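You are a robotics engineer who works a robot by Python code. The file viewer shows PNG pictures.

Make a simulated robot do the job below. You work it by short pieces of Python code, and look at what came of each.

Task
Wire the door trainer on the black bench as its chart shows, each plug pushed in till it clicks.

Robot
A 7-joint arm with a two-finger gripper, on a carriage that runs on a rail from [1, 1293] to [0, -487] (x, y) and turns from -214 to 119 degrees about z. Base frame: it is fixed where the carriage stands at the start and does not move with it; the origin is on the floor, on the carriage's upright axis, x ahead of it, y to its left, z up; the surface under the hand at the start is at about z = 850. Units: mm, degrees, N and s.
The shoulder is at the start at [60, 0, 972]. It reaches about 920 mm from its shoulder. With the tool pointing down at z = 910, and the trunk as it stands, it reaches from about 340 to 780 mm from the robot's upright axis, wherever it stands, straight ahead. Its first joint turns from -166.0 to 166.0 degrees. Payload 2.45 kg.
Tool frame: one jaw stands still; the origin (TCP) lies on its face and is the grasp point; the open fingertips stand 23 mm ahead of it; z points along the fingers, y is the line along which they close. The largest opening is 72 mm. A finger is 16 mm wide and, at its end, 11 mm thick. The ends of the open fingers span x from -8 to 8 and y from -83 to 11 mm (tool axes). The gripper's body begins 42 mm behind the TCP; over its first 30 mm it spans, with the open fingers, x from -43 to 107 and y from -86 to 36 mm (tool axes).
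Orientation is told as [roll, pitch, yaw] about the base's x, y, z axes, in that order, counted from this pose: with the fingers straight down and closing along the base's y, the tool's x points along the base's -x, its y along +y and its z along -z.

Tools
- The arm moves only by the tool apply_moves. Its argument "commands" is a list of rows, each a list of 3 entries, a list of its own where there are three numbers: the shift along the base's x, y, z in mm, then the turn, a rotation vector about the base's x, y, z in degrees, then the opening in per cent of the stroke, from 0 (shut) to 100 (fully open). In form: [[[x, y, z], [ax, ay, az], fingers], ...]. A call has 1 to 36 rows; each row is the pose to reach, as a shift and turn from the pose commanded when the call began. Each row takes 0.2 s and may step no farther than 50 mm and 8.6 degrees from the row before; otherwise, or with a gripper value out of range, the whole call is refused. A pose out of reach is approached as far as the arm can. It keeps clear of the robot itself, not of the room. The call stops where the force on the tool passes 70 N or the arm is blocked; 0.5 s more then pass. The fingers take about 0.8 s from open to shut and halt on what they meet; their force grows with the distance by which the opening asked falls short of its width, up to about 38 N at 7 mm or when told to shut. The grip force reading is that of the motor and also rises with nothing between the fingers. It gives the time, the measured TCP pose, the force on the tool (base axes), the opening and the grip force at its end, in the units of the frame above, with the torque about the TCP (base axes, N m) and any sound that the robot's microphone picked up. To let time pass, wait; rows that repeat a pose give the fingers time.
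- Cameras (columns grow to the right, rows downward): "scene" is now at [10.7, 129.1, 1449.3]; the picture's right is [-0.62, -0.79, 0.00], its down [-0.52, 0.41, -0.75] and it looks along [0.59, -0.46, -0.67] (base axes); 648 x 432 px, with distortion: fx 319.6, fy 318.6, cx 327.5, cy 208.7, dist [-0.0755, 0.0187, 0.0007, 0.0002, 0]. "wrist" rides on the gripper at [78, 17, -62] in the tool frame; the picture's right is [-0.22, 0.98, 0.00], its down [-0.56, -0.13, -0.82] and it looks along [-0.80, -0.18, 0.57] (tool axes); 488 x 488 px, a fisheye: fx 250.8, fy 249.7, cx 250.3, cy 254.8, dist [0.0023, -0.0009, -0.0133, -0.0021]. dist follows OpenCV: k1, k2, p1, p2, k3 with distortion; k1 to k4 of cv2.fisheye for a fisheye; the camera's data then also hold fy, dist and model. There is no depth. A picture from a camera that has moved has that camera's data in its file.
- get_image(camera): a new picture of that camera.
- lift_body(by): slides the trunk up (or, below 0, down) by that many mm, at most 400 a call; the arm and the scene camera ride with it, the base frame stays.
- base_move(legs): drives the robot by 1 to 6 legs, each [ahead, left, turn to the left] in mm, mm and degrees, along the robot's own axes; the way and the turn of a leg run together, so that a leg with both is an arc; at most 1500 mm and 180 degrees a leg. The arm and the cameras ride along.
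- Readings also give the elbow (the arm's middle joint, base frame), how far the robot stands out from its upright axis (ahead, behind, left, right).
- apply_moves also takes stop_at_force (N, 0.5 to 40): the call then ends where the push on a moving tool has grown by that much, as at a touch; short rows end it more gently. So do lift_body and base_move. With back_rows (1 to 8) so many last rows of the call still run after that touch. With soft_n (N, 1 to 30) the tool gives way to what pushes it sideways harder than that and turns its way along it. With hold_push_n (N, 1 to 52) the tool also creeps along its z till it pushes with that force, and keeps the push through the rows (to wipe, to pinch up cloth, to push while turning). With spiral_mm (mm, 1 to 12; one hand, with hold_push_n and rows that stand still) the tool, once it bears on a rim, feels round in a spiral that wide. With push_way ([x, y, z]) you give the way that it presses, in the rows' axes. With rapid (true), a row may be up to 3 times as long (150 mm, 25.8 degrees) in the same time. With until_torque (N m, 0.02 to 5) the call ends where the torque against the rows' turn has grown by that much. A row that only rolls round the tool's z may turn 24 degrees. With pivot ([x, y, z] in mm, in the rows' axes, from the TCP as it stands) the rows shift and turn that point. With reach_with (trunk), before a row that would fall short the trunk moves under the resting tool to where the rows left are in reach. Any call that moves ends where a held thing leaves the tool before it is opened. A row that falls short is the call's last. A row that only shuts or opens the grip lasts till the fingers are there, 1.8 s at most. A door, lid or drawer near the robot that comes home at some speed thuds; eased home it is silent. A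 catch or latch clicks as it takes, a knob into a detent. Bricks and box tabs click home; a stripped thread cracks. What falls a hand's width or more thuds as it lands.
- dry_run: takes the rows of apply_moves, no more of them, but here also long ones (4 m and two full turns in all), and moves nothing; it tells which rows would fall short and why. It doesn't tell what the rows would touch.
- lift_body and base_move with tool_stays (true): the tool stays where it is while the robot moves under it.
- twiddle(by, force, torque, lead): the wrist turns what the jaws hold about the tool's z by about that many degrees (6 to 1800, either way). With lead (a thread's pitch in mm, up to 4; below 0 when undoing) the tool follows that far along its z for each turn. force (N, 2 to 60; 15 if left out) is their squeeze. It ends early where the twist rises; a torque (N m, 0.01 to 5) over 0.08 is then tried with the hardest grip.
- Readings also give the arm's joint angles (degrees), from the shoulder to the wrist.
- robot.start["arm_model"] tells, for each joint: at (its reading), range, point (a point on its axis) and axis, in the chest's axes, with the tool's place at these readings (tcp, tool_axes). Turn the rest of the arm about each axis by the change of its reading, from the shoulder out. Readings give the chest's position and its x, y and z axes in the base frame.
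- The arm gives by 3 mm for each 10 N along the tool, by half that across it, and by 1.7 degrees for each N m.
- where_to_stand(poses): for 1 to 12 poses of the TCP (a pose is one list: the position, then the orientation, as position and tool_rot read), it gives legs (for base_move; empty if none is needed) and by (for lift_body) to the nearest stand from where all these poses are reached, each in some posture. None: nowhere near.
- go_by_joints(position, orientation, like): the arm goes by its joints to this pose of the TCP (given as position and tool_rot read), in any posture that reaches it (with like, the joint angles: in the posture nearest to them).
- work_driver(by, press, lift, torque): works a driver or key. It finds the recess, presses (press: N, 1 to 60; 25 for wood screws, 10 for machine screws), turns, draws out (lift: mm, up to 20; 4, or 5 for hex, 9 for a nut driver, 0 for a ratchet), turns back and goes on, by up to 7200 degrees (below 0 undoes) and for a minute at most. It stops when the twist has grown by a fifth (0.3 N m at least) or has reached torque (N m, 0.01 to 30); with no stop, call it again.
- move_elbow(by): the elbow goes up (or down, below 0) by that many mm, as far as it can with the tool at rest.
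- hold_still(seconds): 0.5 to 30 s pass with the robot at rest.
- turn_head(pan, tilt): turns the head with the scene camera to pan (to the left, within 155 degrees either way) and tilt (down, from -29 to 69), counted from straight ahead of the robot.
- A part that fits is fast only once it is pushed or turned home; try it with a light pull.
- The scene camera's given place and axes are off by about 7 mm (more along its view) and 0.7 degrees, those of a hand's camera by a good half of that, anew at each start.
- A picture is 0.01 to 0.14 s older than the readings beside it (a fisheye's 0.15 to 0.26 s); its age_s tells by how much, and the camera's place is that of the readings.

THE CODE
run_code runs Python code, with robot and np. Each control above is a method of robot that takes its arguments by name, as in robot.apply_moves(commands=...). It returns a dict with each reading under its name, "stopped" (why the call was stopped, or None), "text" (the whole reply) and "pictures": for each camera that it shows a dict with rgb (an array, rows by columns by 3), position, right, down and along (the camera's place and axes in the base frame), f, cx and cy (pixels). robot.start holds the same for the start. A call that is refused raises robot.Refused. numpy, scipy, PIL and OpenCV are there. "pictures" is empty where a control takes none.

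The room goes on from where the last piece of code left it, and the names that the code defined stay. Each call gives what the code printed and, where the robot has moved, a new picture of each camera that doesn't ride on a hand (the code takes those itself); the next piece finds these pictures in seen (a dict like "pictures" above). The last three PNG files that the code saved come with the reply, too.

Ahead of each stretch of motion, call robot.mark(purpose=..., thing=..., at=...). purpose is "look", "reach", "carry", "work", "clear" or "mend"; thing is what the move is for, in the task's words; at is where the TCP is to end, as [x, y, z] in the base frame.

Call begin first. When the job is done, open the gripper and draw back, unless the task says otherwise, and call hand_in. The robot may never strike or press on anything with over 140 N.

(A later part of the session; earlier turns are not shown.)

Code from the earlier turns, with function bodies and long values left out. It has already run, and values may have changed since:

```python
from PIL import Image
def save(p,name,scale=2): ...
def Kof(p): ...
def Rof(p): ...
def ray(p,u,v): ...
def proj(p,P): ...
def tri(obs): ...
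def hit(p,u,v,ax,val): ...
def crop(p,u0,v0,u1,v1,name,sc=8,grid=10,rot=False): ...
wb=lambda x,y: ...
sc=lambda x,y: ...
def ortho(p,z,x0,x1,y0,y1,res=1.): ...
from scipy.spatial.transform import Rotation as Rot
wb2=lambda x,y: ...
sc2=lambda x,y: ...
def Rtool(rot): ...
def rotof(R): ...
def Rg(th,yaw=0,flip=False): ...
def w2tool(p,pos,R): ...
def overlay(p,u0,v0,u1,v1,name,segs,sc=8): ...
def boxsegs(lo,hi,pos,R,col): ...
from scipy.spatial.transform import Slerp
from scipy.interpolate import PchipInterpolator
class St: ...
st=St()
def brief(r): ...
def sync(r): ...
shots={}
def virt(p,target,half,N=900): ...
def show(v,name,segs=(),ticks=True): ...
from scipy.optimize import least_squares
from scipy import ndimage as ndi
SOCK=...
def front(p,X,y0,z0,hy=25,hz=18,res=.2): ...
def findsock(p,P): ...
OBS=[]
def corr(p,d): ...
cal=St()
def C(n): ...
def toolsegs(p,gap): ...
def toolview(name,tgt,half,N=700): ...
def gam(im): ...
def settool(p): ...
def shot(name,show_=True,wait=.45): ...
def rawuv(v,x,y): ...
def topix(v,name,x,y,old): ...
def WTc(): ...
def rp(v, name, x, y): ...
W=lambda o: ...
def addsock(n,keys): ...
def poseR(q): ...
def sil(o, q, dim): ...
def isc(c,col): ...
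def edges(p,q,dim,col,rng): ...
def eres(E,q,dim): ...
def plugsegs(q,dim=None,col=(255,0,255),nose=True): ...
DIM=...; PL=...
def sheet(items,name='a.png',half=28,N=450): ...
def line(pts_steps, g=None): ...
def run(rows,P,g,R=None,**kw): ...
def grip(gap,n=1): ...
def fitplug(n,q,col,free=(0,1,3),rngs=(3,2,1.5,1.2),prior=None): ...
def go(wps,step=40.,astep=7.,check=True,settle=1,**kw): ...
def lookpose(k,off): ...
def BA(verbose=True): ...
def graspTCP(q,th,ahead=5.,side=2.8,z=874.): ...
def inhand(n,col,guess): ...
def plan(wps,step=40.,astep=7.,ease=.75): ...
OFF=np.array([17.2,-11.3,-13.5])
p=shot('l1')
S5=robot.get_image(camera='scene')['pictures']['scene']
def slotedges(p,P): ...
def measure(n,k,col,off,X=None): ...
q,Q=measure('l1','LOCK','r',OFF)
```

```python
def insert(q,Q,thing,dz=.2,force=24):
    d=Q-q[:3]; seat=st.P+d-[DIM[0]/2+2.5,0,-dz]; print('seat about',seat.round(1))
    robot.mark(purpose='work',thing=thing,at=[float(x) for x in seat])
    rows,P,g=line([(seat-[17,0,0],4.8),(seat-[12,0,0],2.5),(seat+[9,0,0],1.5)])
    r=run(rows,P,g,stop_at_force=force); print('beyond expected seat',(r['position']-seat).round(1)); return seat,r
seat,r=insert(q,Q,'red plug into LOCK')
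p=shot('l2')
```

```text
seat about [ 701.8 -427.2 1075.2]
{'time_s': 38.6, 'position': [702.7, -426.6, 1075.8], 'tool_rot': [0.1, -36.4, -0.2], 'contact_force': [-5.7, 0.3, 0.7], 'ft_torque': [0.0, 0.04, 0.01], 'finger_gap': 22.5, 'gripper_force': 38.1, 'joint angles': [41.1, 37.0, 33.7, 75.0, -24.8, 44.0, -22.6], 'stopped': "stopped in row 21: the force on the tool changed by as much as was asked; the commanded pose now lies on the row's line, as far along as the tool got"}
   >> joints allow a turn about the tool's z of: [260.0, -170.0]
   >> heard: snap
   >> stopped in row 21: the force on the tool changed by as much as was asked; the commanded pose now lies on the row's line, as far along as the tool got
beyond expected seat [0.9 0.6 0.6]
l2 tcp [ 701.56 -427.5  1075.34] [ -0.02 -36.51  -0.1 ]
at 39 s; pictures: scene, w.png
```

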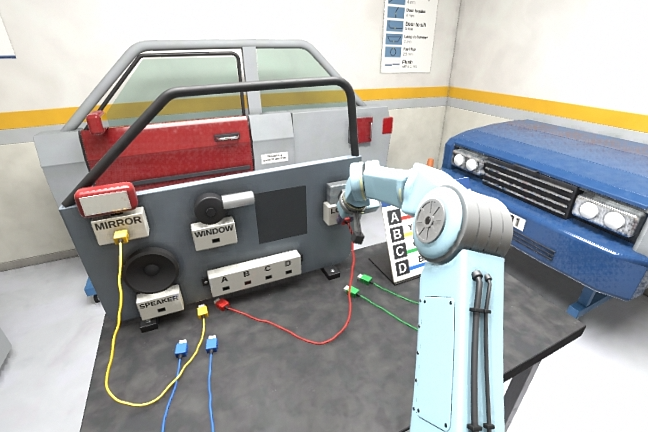

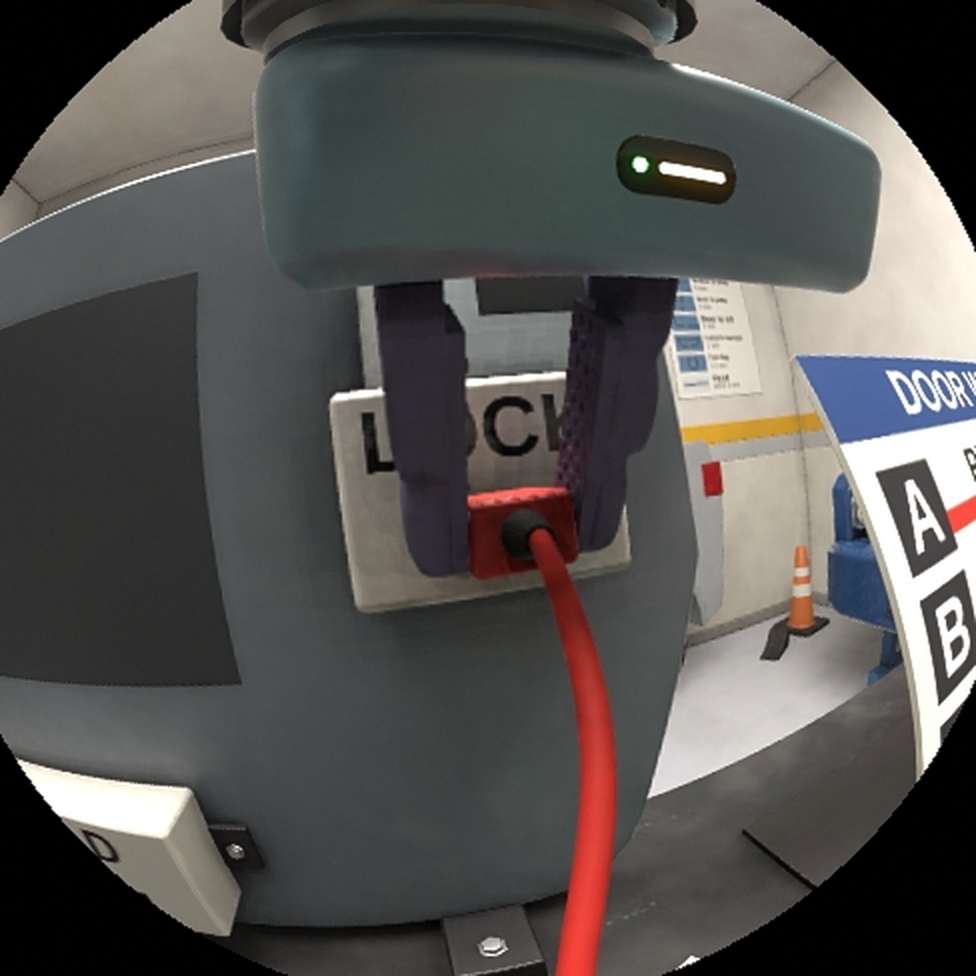

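```python
def tug(r,want=5.):
    dx=(-r['contact_force'][0]+want)/3.2
    rows=[[[-dx,0,0],[0,0,0],st.g]]*3; x0=r['position'][0]
    r2=robot.apply_moves(commands=rows); st.last=r2; sync(r2); brief(r2); print('came back by',round(x0-r2['position'][0],1)); return r2
r=tug(r)
def benchmap(name='a.png',box=(380,790,-660,200),res=.62,z=860):
    s=corr(robot.get_image(camera='scene')['pictures']['scene'],cal.s); Image.fromarray(ortho(s,z,*box,res)).save(name); return s
S6=benchmap()
crop(S6,150,270,290,380,'b.png',8)
```

```text
{'time_s': 39.2, 'position': [702.4, -426.6, 1075.3], 'tool_rot': [-0.2, -37.2, 0.1], 'contact_force': [2.2, 0.0, 1.2], 'ft_torque': [0.0, -0.05, 0.06], 'finger_gap': 22.5, 'gripper_force': 37.5, 'joint angles': [41.5, 36.7, 33.9, 75.9, -24.4, 42.6, -22.4], 'stopped': None}
   >> mean force: [2.92, 0.86, 1.5]
   >> joints allow a turn about the tool's z of: [260.0, -170.0]
came back by 0.3
at 39 s; pictures: scene, a.png, b.png
```

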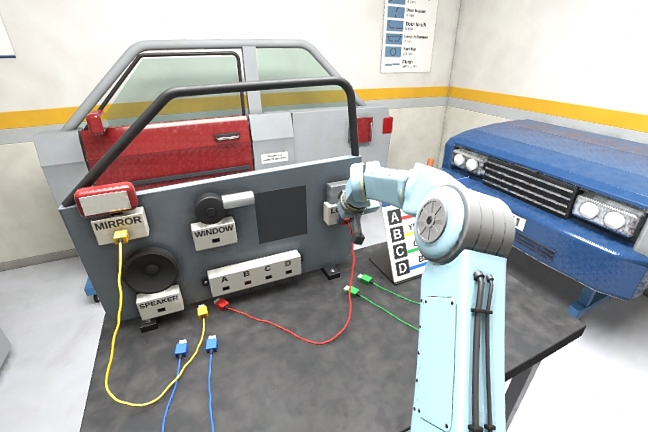

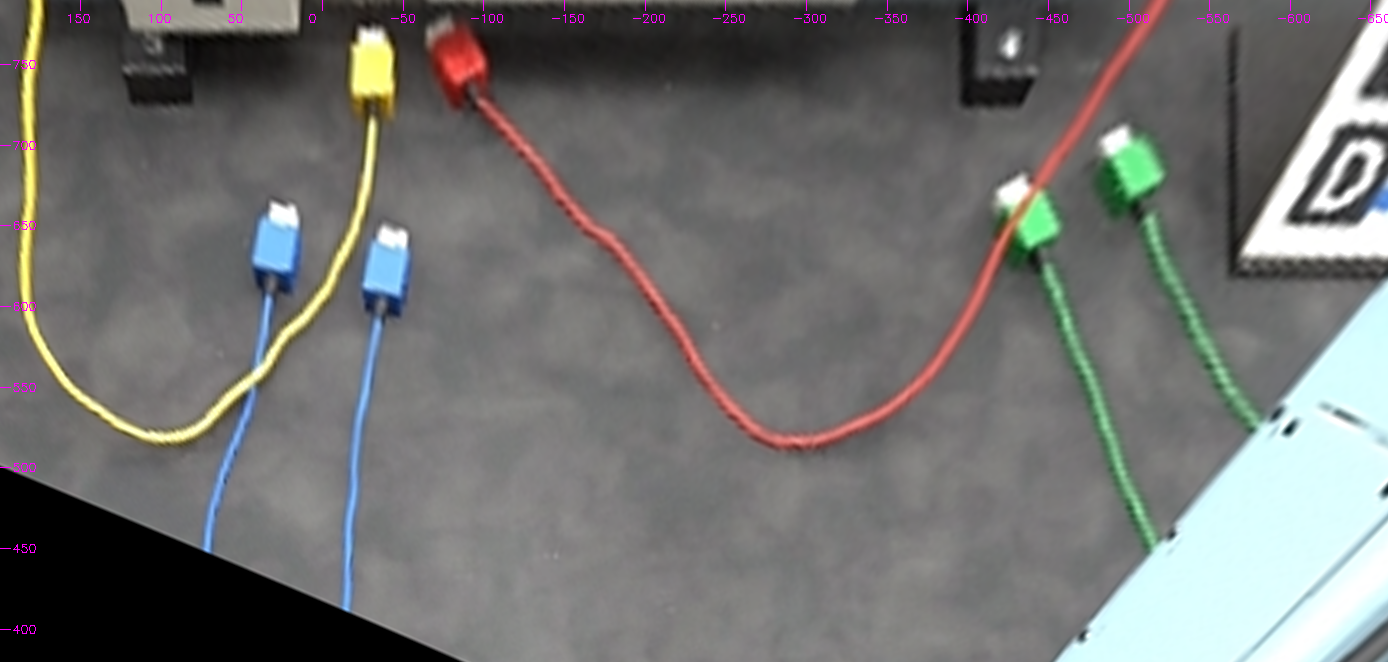

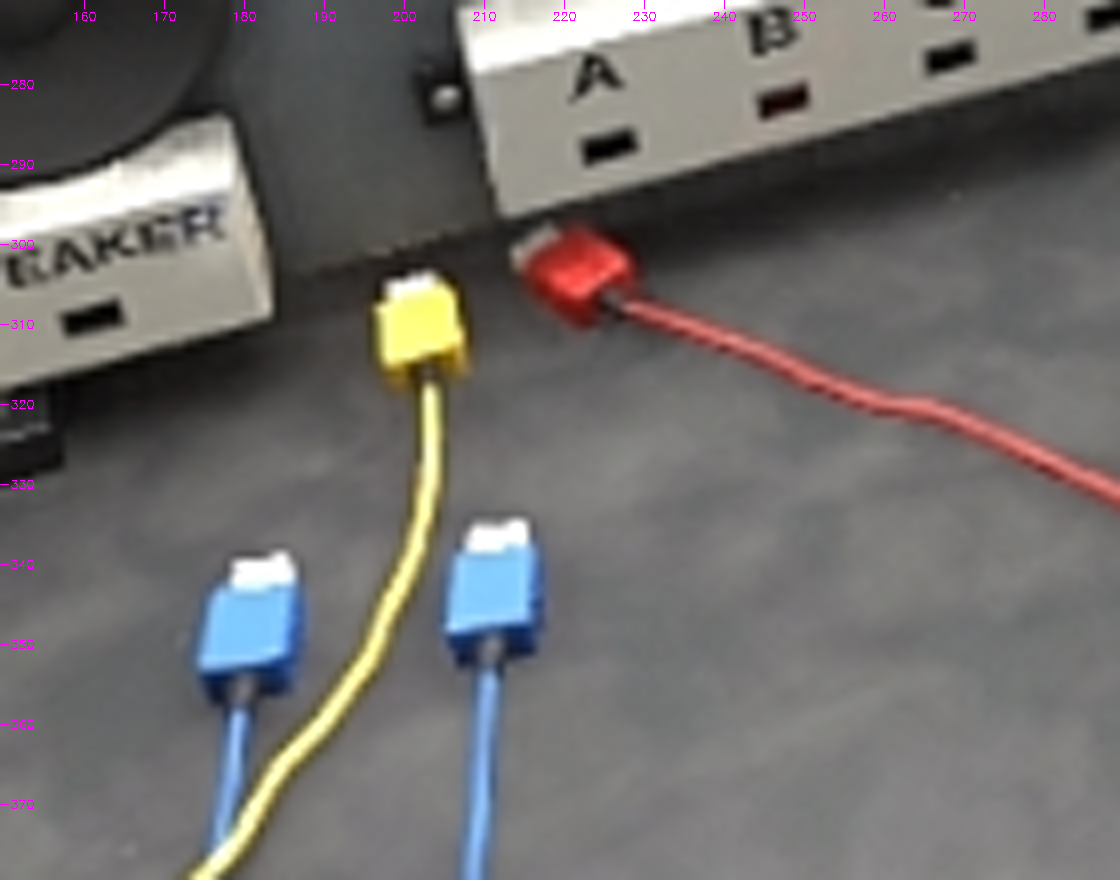

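```python
def release(thing,end=(-60,0,45),gap=39.):
    g=gap/72*100; b=st.P.copy(); robot.mark(purpose='clear',thing=thing,at=[float(x) for x in b+end])
    rows=[[[.8,1,0],[0,0,0],g*.9],[[.8,3,0],[0,0,0],g],[[-6,4,10],[0,0,0],g],[[-22,4,28],[0,0,0],g],[[-43,3,40],[0,0,0],g],[list(map(float,end)),[0,0,0],g]]
    r=run(rows,b+end,g); return r
release('red plug',(-62,12,46))
def Rz_(a): return Rot.from_euler('z',a,degrees=True).as_matrix()
Gc=np.array([707,-113,874.])+Rz_(12)@[-9.8,11,0]; print(Gc)
robot.mark(purpose='reach',thing='red lead',at=[float(x) for x in Gc])
go([((625,-270,1060),Rg(34,4),None),((645,-130,950),Rg(31,10),None),(Gc+Rz_(12)@[-20,0,22],Rg(30,12),28)],step=38,settle=3)
p=shot('r2a')
Image.fromarray(ortho(C('r2a'),858,660,780,-170,-10,.16)).save('a.png')
```

```text
{'time_s': 40.9, 'position': [638.1, -414.5, 1121.5], 'tool_rot': [-0.3, -37.3, 0.1], 'contact_force': [0.5, 0.0, 0.4], 'ft_torque': [0.01, 0.01, 0.01], 'finger_gap': 38.8, 'gripper_force': 0.1, 'joint angles': [49.3, 26.3, 38.3, 85.9, -18.9, 42.9, -25.7], 'stopped': None}
   >> joints allow a turn about the tool's z of: [270.0, -170.0]
[ 695.12712491 -104.27791096  874.        ]
{'time_s': 44.1, 'position': [673.9, -109.4, 895.5], 'tool_rot': [-0.2, -29.7, 11.7], 'contact_force': [0.8, 0.7, 0.2], 'ft_torque': [0.0, -0.02, -0.04], 'finger_gap': 27.9, 'gripper_force': 0.0, 'joint angles': [1.3, 39.6, 15.3, 98.4, -36.4, 17.5, 20.8], 'stopped': None}
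   >> mean force: [0.2, 0.28, -0.04]
   >> joints allow a turn about the tool's z of: [250.0, -210.0]
r2a tcp [ 673.94 -110.53  895.48] [ -0.18 -29.8   11.86]
at 44 s; pictures: scene, w.png, a.png
```

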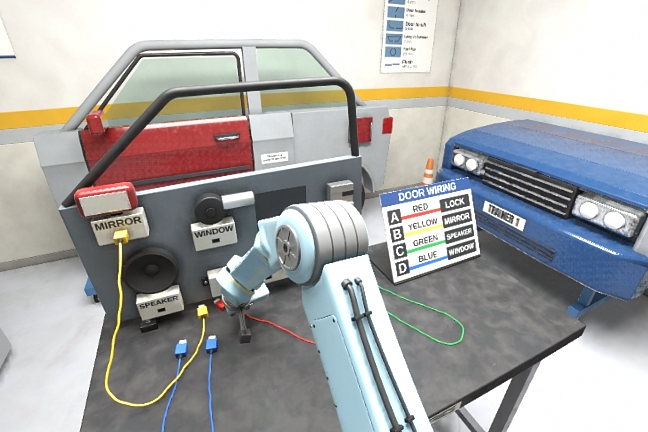

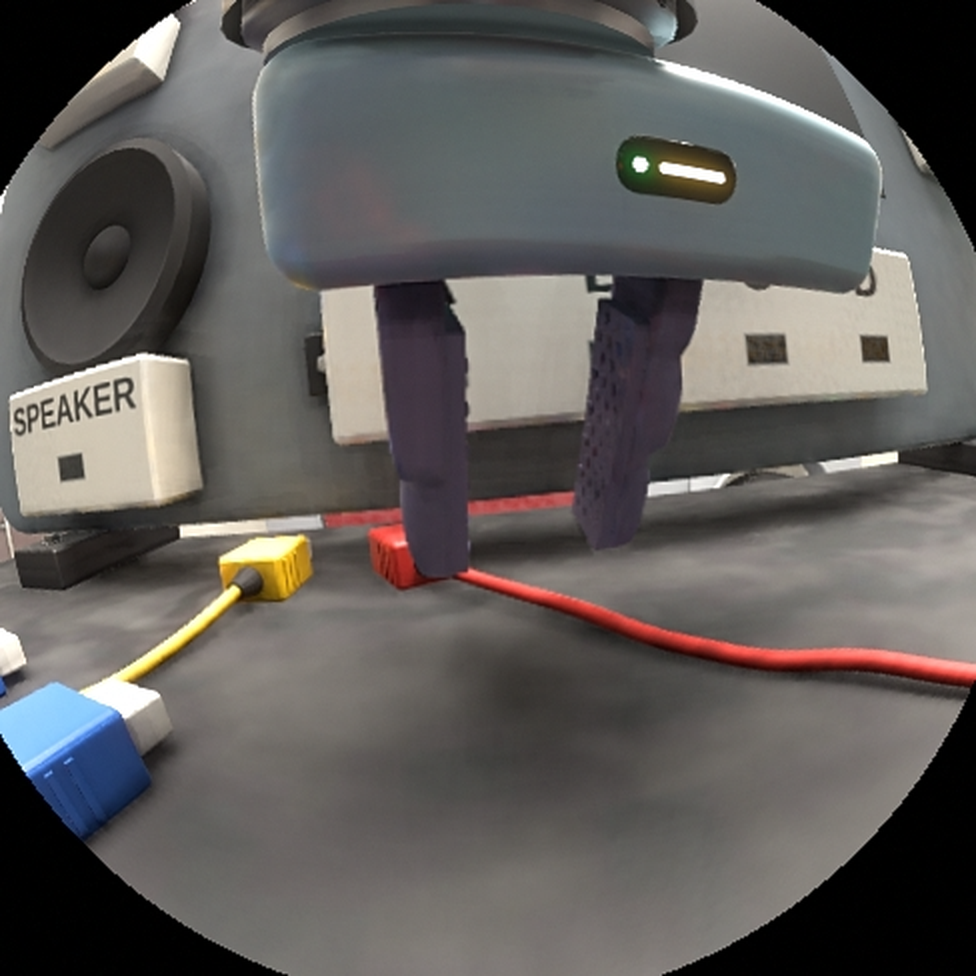

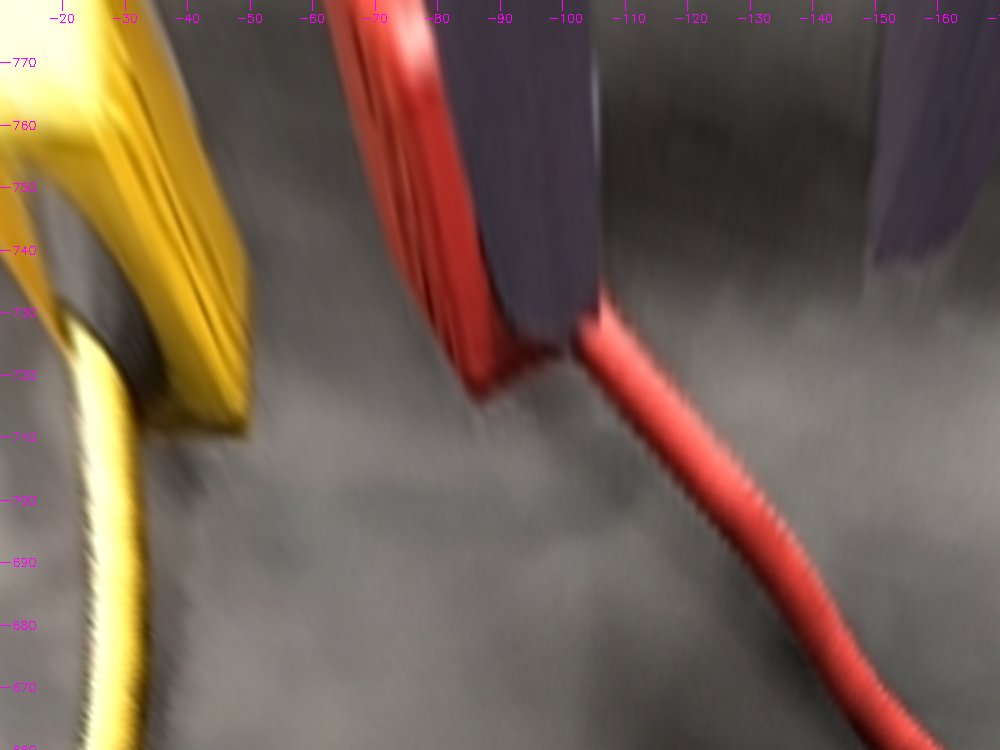

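```python
T=st.P+(np.array([694.9,-107.3,874.3])-p['tcp'])
rows,P,g=line([(T+[-3,-.5,4],5),(T,2)])
r=run(rows,P,g,stop_at_force=4)
if not r['stopped']: grip(0)
p=shot('r2b')
```

```text
{'time_s': 46.1, 'position': [695.6, -106.1, 874.4], 'tool_rot': [-0.2, -29.7, 11.7], 'contact_force': [-0.1, 0.0, 0.3], 'ft_torque': [-0.02, -0.01, -0.03], 'finger_gap': 27.9, 'gripper_force': 0.1, 'joint angles': [0.6, 43.8, 14.7, 94.0, -36.6, 17.8, 20.3], 'stopped': None}
   >> joints allow a turn about the tool's z of: [250.0, -210.0]
{'time_s': 46.9, 'position': [695.6, -106.2, 874.0], 'tool_rot': [-0.2, -29.8, 11.9], 'contact_force': [0.6, -0.2, 0.8], 'ft_torque': [0.04, -0.03, -0.03], 'finger_gap': 2.8, 'gripper_force': 37.7, 'joint angles': [0.5, 43.8, 14.6, 94.1, -36.6, 17.6, 20.4], 'stopped': None}
   >> mean force: [0.07, 0.13, 1.26]
   >> joints allow a turn about the tool's z of: [250.0, -210.0]
r2b tcp [ 695.83 -106.23  874.34] [ -0.2  -29.72  11.82]
at 47 s; pictures: scene, w.png
```

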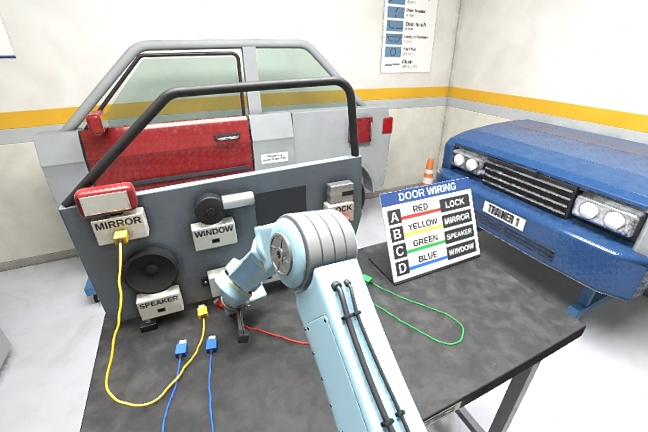

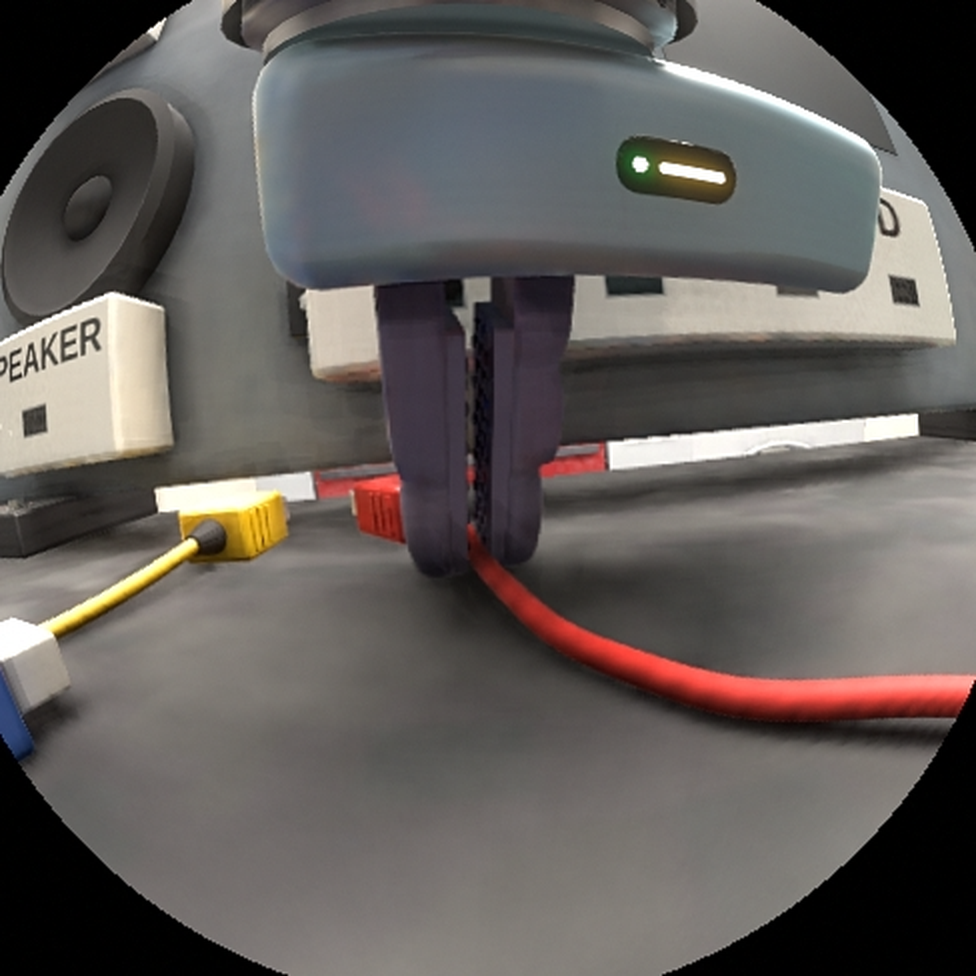

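```python
robot.mark(purpose='work',thing='red lead',at=[640,-103,875])
go([(st.P+[-25,-1,1],Rg(30,8),None),(st.P+[-55,2,.5],Rg(30,2),None)],step=14,settle=0)
robot.mark(purpose='reach',thing='red plug',at=[676,-86,874])
b=st.P.copy(); rows=[[[0,0,0],[0,0,0],20.],[[0,6,2],[0,0,0],42.],[[1,13,4],[0,0,0],56.],[[1,15,5],[0,0,0],56.],[[1,15,5],[0,0,0],56.]]
run(rows,b+[1,15,5],56.)
p=shot('r2c')
S7=benchmap('b.png',(560,790,-220,80),.25)
```

```text
{'time_s': 48.4, 'position': [638.7, -103.7, 874.9], 'tool_rot': [0.3, -29.8, 2.1], 'contact_force': [0.6, 0.4, 0.3], 'ft_torque': [0.02, -0.02, 0.02], 'finger_gap': 2.8, 'gripper_force': 37.8, 'joint angles': [-12.6, 37.4, -1.2, 106.3, -32.6, 8.9, 36.6], 'stopped': None}
   >> joints allow a turn about the tool's z of: [240.0, -240.0]
{'time_s': 49.8, 'position': [640.9, -88.8, 880.7], 'tool_rot': [-0.2, -29.7, 1.9], 'contact_force': [0.0, 0.3, 0.6], 'ft_torque': [0.01, 0.01, -0.02], 'finger_gap': 39.9, 'gripper_force': 0.1, 'joint angles': [-15.2, 37.4, -2.2, 105.0, -32.4, 11.3, 37.2], 'stopped': None}
   >> joints allow a turn about the tool's z of: [240.0, -240.0]
r2c tcp [641.72 -89.06 879.3 ] [ -0.32 -29.68   1.95]
at 50 s; pictures: scene, w.png, b.png
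```

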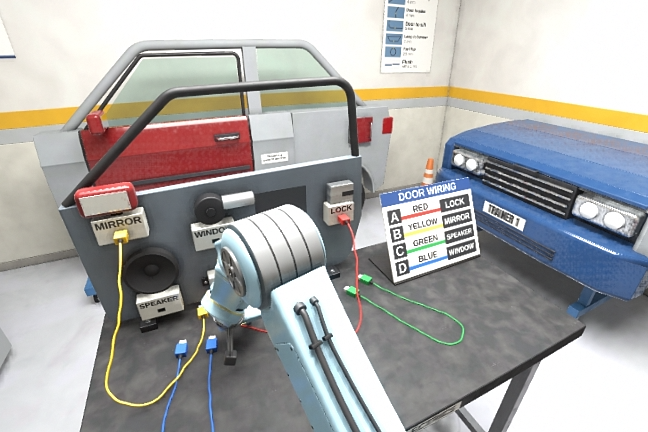

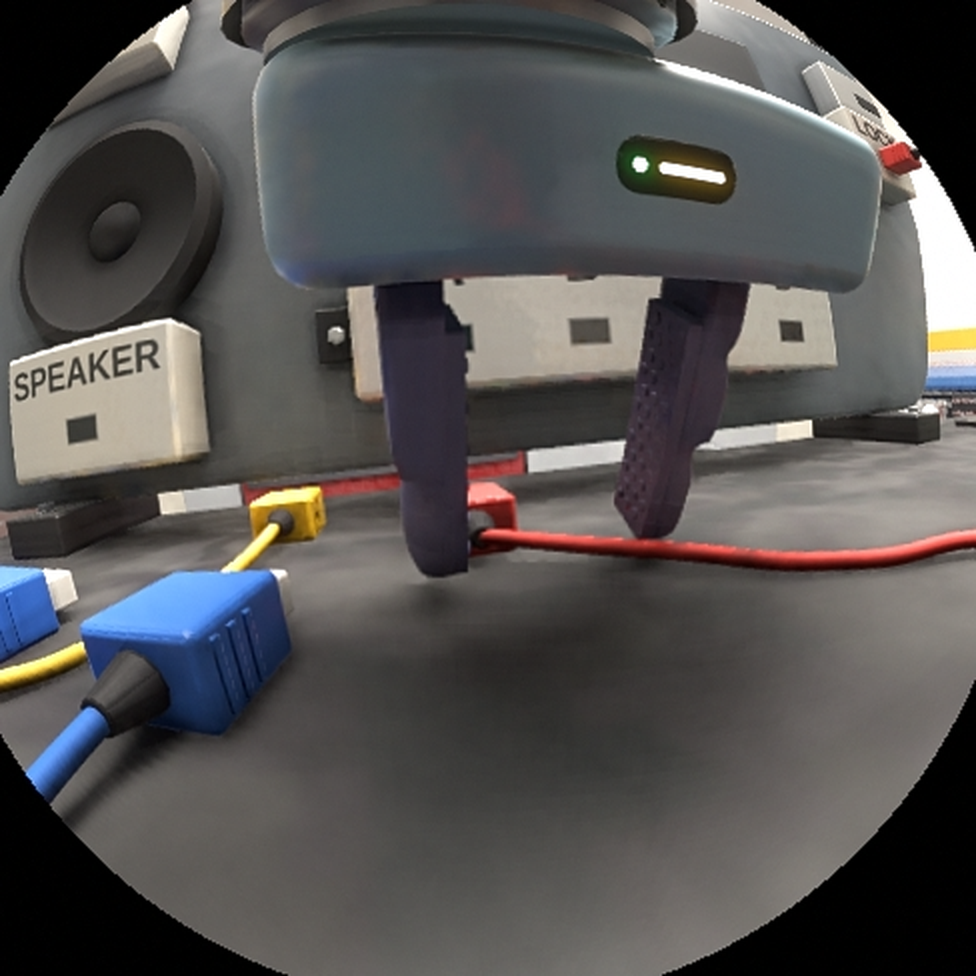

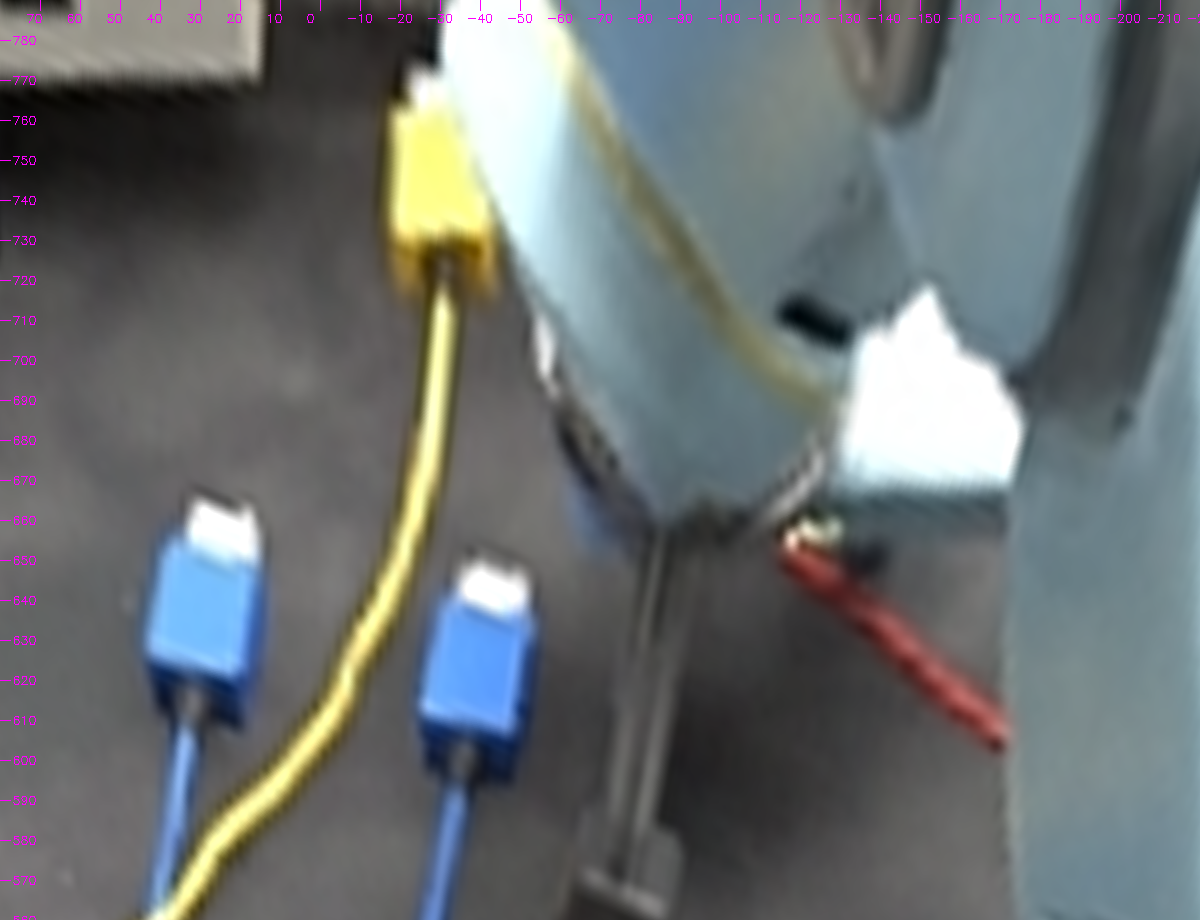

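```python
pc=C('r2c'); v=virt(pc,(690,-100,860),35,1000); Image.fromarray(gam(v['rgb'])).save('a.png')
for k in ('B','D','SPK'):
    f,_=findsock(pc,SOCK[k]); print(k,(f['Q']-SOCK[k]).round(2))
qb1=fitplug('r2c',PL['b1'],'b',(0,1,2,3)); qy1=fitplug(['r2c','r2a'],PL['y1'],'y',(0,1,2,3)); sheet([('r2c',qb1),('r2c',qy1),('r2a',qy1)],'b.png')
```

```text
B [ 0.    0.74 -0.52]
D [ 0.    0.98 -0.5 ]
SPK [ 0.    0.92 -0.59]
fit r2c [614.52 -38.97 861.04 -11.71   0.     0.  ] 68 0.47
fit ['r2c', 'r2a'] [742.83 -28.86 859.23  -6.02   0.     0.  ] 83 0.49
at 50 s; pictures: a.png, b.png
```

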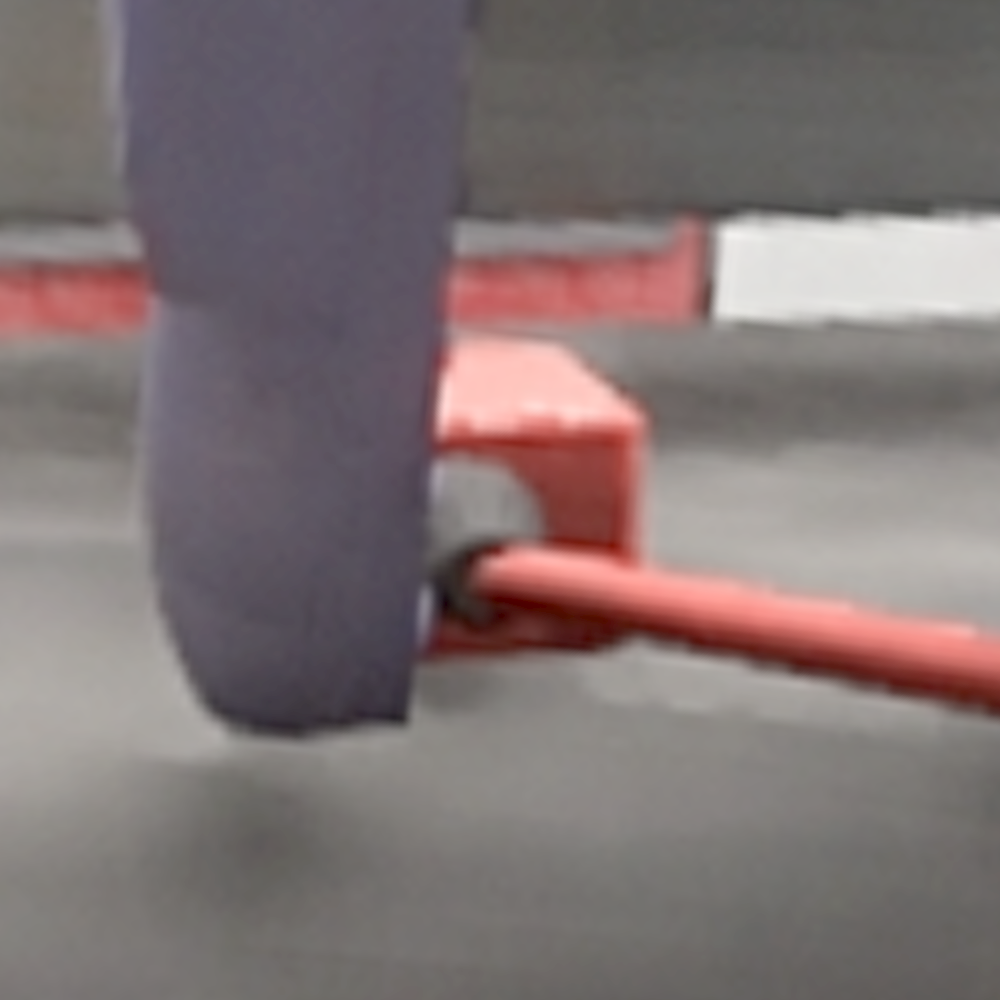

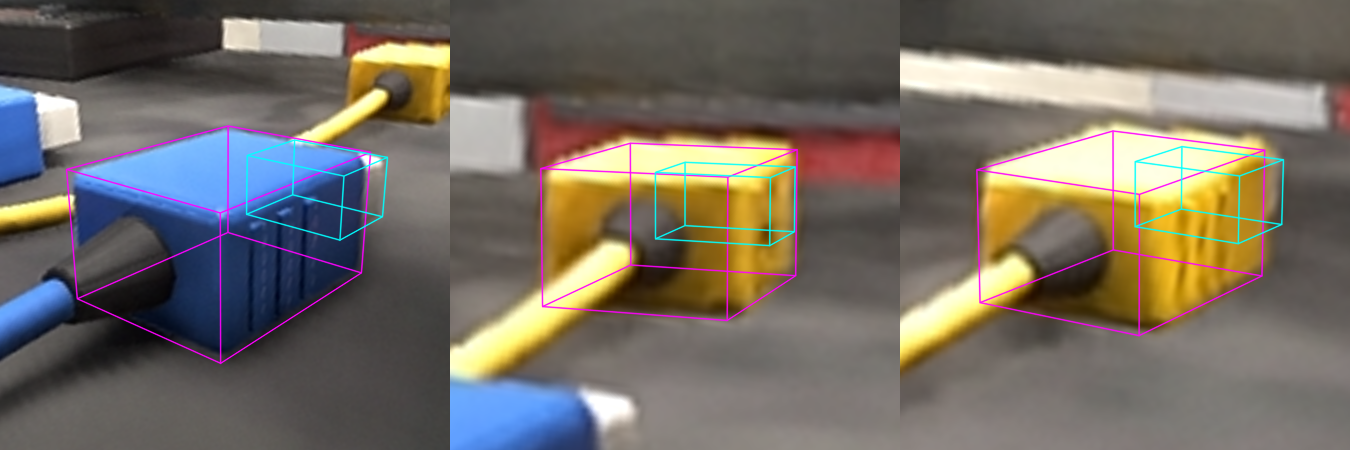

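```python
def fitpts(v,pp,q,free=(0,1,3)):
    q=np.array(q,float); free=list(free)
    def rs(x):
        qq=q.copy(); qq[free]=x
        return np.concatenate([proj(v,qq[:3]+poseR(qq)@np.array(X,float))-uv for X,uv in pp])
    o=least_squares(rs,q[free]); q[free]=o.x; print(q.round(1),o.fun.round(0)); return q
hx,hy,hz=DIM/2-.3
pp=[((-hx,-hy,hz),(645,412)),((-hx,-hy,-hz),(637,645)),((hx,-hy,hz),(557,338)),((-hx,0,0),(465,535)),((-hx-10.5,0,0),(470,578))]
q=fitpts(v,pp,[695,-95,860.3,0,0,0]); q_=fitpts(v,pp,q,(0,1,2,3))
show(v,'a.png',plugsegs(q)); print(graspTCP(q,30,ahead=3))
```

```text
[692.4 -96.  860.3  -1.    0.    0. ] [-10.  -3.  -5.   4.   6.   9.  -3.   0.  12.  -3.]
[688.3 -95.2 861.3  -0.8   0.    0. ] [-7. -7. -2.  7.  5.  4. -6.  0. 10. -2.]
[681.71942925 -81.38758019 874.        ]
at 50 s; pictures: a.png
```

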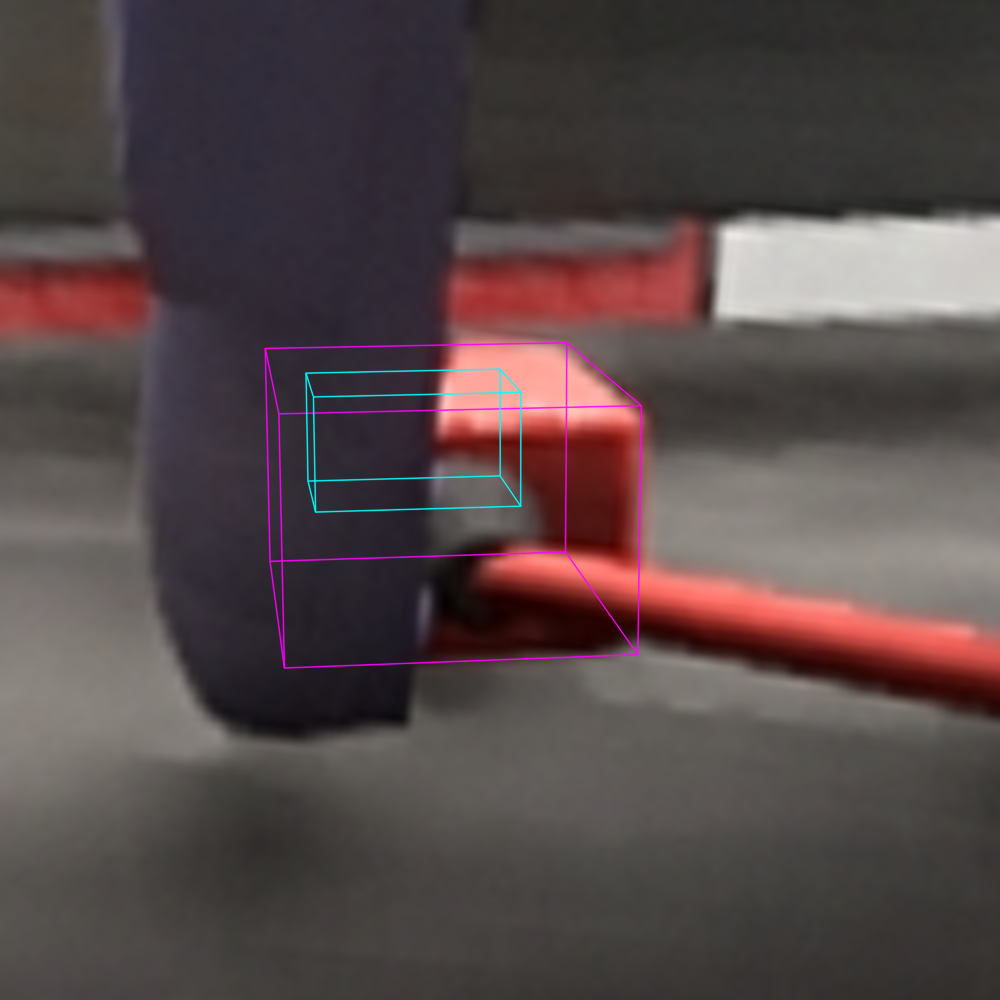

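```python
T=st.P+(np.array([680,-81,874.3])-p['tcp'])
robot.mark(purpose='reach',thing='red plug',at=[float(x) for x in T])
r=go([(T+[-24,-2,11],None,None),(T+[-6,0,8],Rg(30,0),None),(T,None,38)],step=6,settle=1,stop_at_force=4)
p=shot('r2d')
q=fitplug('r2d',[691,-96,860.5,-1,0,0],'r',(0,1,2),prior=[3,2,1.5]); print(q[:3]-p['tcp']); sheet([('r2d',q)],N=700)
```

```text
{'time_s': 52.5, 'position': [679.6, -80.5, 875.0], 'tool_rot': [0.2, -29.8, 0.0], 'contact_force': [-0.2, 0.5, 0.7], 'ft_torque': [0.01, -0.02, 0.0], 'finger_gap': 38.0, 'gripper_force': 0.1, 'joint angles': [-13.7, 42.0, 0.1, 96.1, -31.9, 16.7, 34.8], 'stopped': None}
   >> joints allow a turn about the tool's z of: [230.0, -230.0]
r2d tcp [679.67 -81.18 874.51] [  0.16 -29.82  -0.04]
fit r2d [687.87 -95.49 860.62  -1.     0.     0.  ] 60 0.4
[  8.1972074  -14.30029499 -13.89378607]
at 52 s; pictures: scene, w.png, a.png
```

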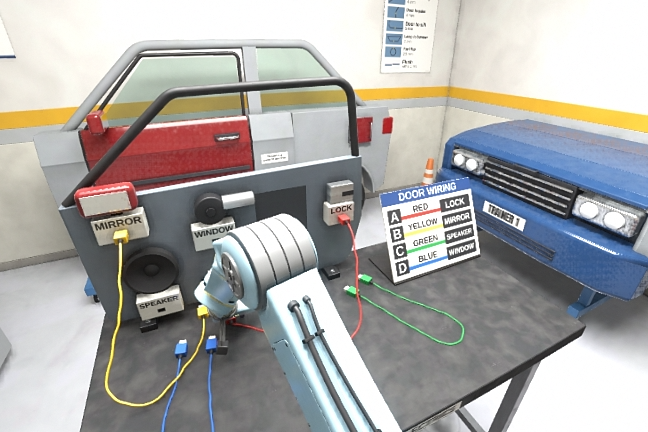

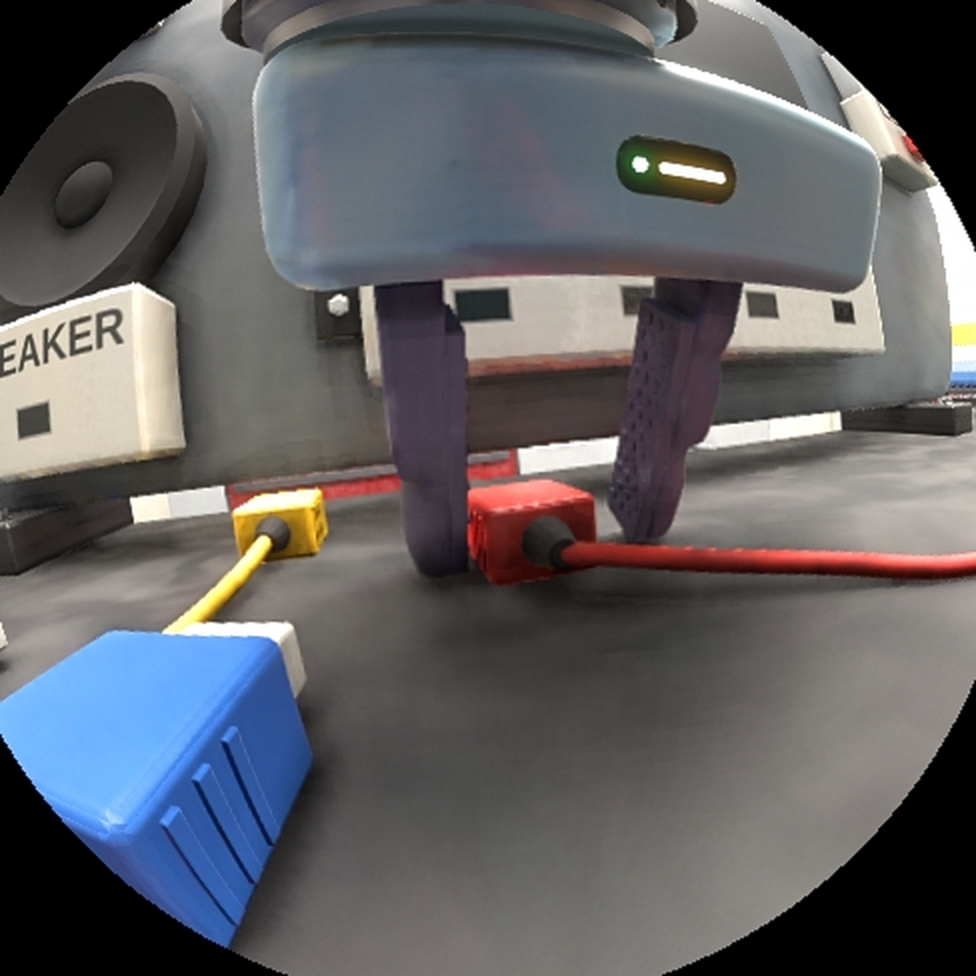

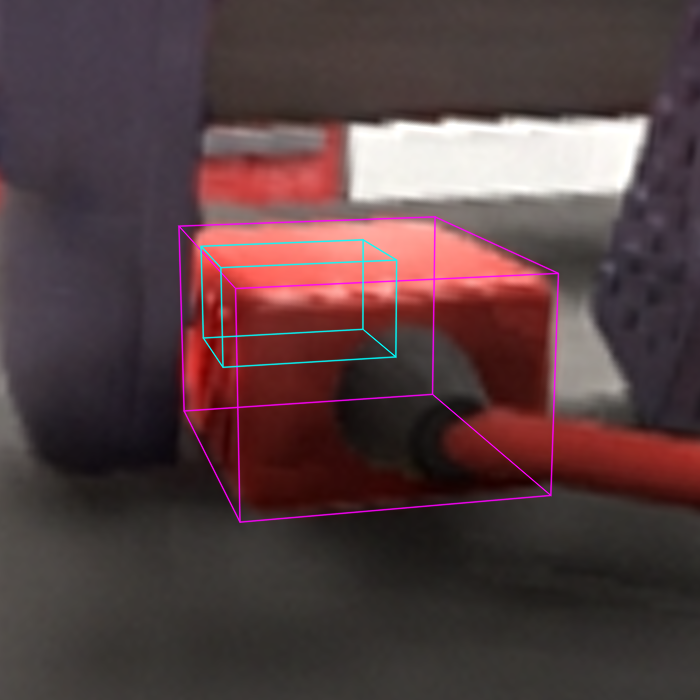

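```python
grip(0)
p=shot('r2e',False); OFF=np.array([8.5,-st.last['finger_gap']/2,-13.8])
q=fitplug('r2e',np.r_[p['tcp']+OFF,0,0,0],'r',(0,2),prior=[1.5,1.5]); OFF=q[:3]-p['tcp']; print(OFF)
robot.mark(purpose='carry',thing='red plug',at=[float(x) for x in SOCK['A']-OFF-[17,0,0]])
go([(lookpose('A',OFF),None,None)],step=14,settle=3)
p=shot('a1')
q,Q=measure('a1','A','r',OFF)
```

```text
{'time_s': 53.2, 'position': [679.5, -80.5, 875.1], 'tool_rot': [0.2, -29.8, 0.0], 'contact_force': [0.6, 0.4, 0.1], 'ft_torque': [0.03, -0.01, -0.02], 'finger_gap': 22.5, 'gripper_force': 38.2, 'joint angles': [-13.7, 42.0, 0.1, 96.1, -31.9, 16.7, 34.8], 'stopped': None}
   >> mean force: [0.48, 0.07, 0.0]
   >> joints allow a turn about the tool's z of: [230.0, -230.0]
r2e tcp [679.57 -81.2  874.53] [  0.16 -29.83  -0.04]
fit r2e [686.91 -92.45 861.81   0.     0.     0.  ] 44 1.01
[  7.33665052 -11.25       -12.72157519]
{'time_s': 54.7, 'position': [683.8, -81.9, 919.9], 'tool_rot': [0.2, -29.8, 0.0], 'contact_force': [-0.6, -0.6, 0.2], 'ft_torque': [0.0, 0.01, -0.01], 'finger_gap': 22.5, 'gripper_force': 38.3, 'joint angles': [-11.1, 38.4, 3.8, 93.6, -31.7, 24.1, 29.3], 'stopped': None}
   >> mean force: [0.25, 0.01, -0.4]
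   >> joints allow a turn about the tool's z of: [230.0, -220.0]
a1 tcp [682.66 -81.12 920.78] [  0.11 -29.78  -0.02]
fit a1 [690.17 -92.37 907.95   0.     0.     0.  ] 54 1.14
plug-tcp [  7.51 -11.25 -12.82] slot [ 734.09 -101.93  921.85] vs model [ 0.   -0.64 -0.41] 17.51 10.29 slot-plug [43.92 -9.56 13.89]
at 55 s; pictures: scene, w.png, a.png
```

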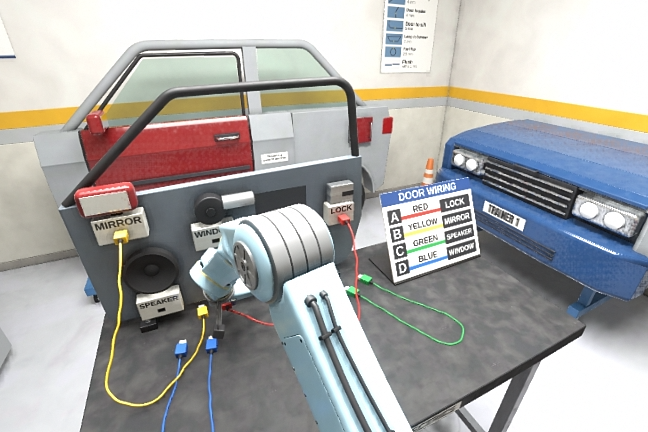

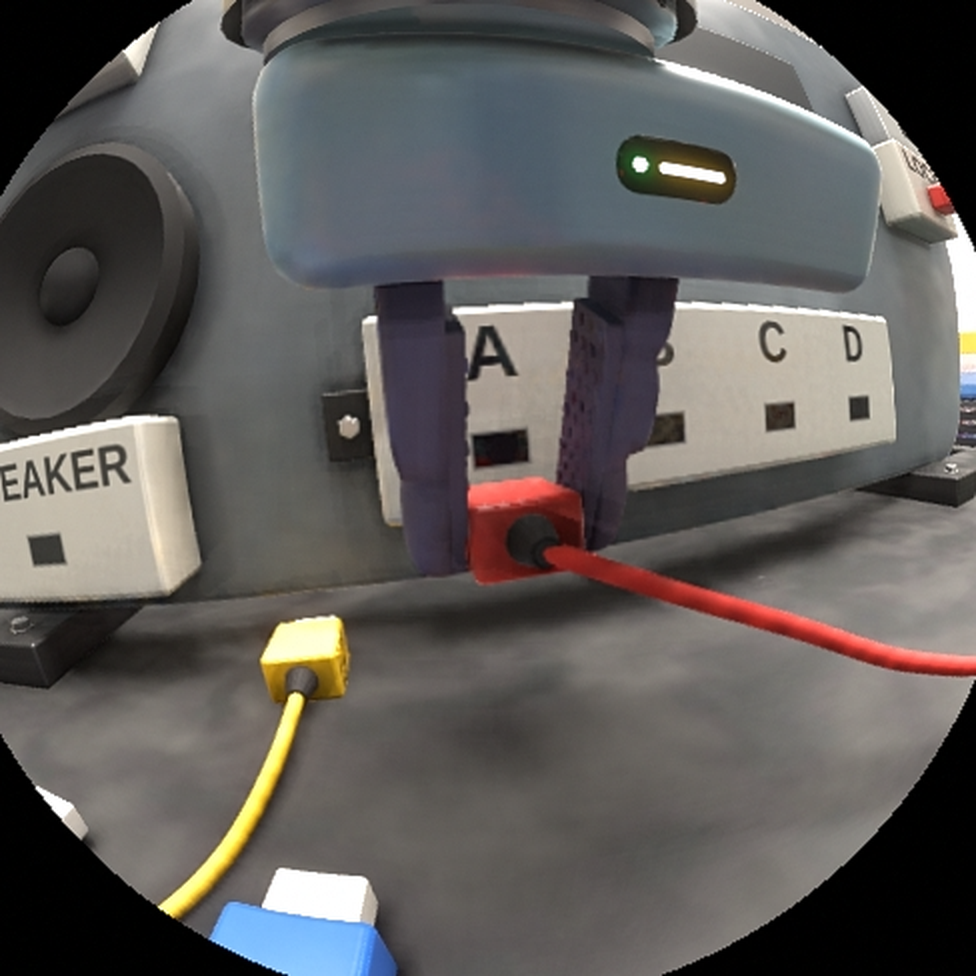

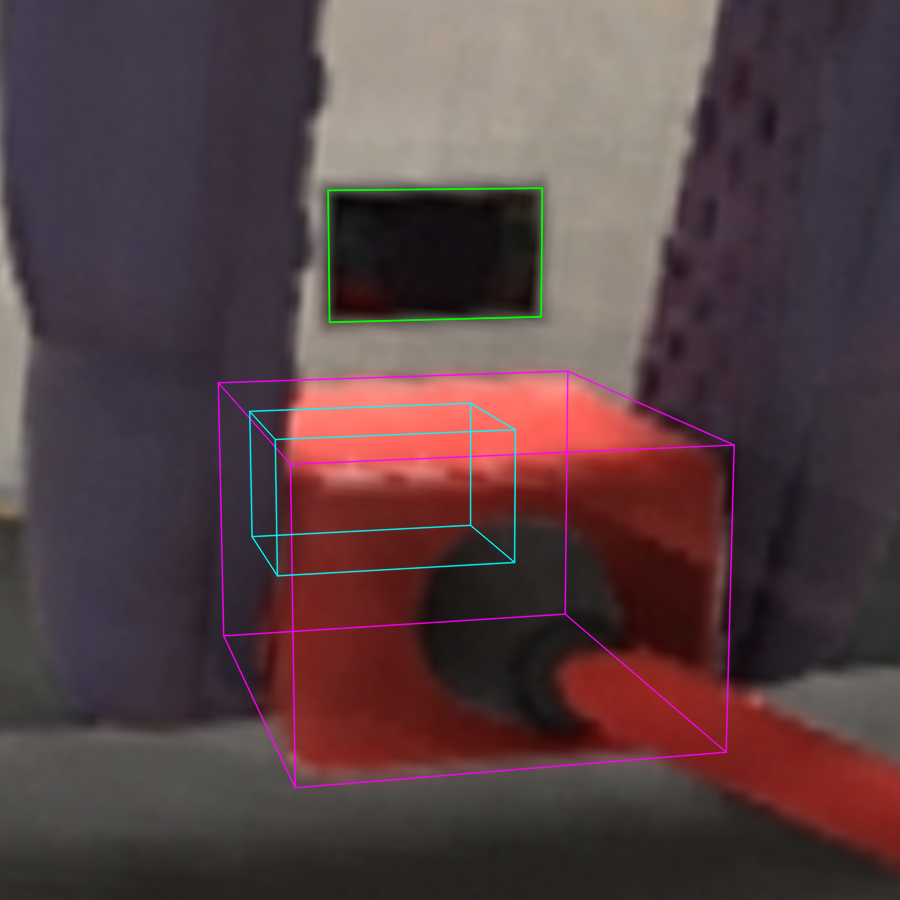

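```python
seat,r=insert(q,Q,'red plug into A',dz=.3)
if 'snap' in r['text'] or 'click' in r['text']: r=tug(r,6)
p=shot('a2')
```

```text
seat about [711.6 -89.6 935.2]
{'time_s': 59.6, 'position': [710.7, -88.2, 936.0], 'tool_rot': [0.0, -29.2, -0.3], 'contact_force': [-6.4, 1.5, 1.3], 'ft_torque': [-0.04, -0.01, -0.03], 'finger_gap': 22.5, 'gripper_force': 37.7, 'joint angles': [-8.3, 40.4, 6.4, 86.5, -31.4, 30.6, 23.3], 'stopped': "stopped in row 21: the force on the tool changed by as much as was asked; the commanded pose now lies on the row's line, as far along as the tool got"}
   >> joints allow a turn about the tool's z of: [230.0, -220.0]
   >> heard: snap
   >> stopped in row 21: the force on the tool changed by as much as was asked; the commanded pose now lies on the row's line, as far along as the tool got
beyond expected seat [-0.9  1.4  0.8]
{'time_s': 60.3, 'position': [710.3, -88.5, 935.5], 'tool_rot': [0.1, -30.3, 0.0], 'contact_force': [6.8, 1.7, 1.9], 'ft_torque': [0.0, -0.13, 0.13], 'finger_gap': 22.5, 'gripper_force': 38.3, 'joint angles': [-8.4, 40.0, 6.1, 87.7, -31.3, 28.4, 24.2], 'stopped': None}
   >> mean force: [6.83, 2.31, 2.08]
   >> joints allow a turn about the tool's z of: [230.0, -220.0]
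came back by 0.4
a2 tcp [709.25 -89.67 934.94] [  0.12 -30.34   0.11]
at 60 s; pictures: scene, w.png
```

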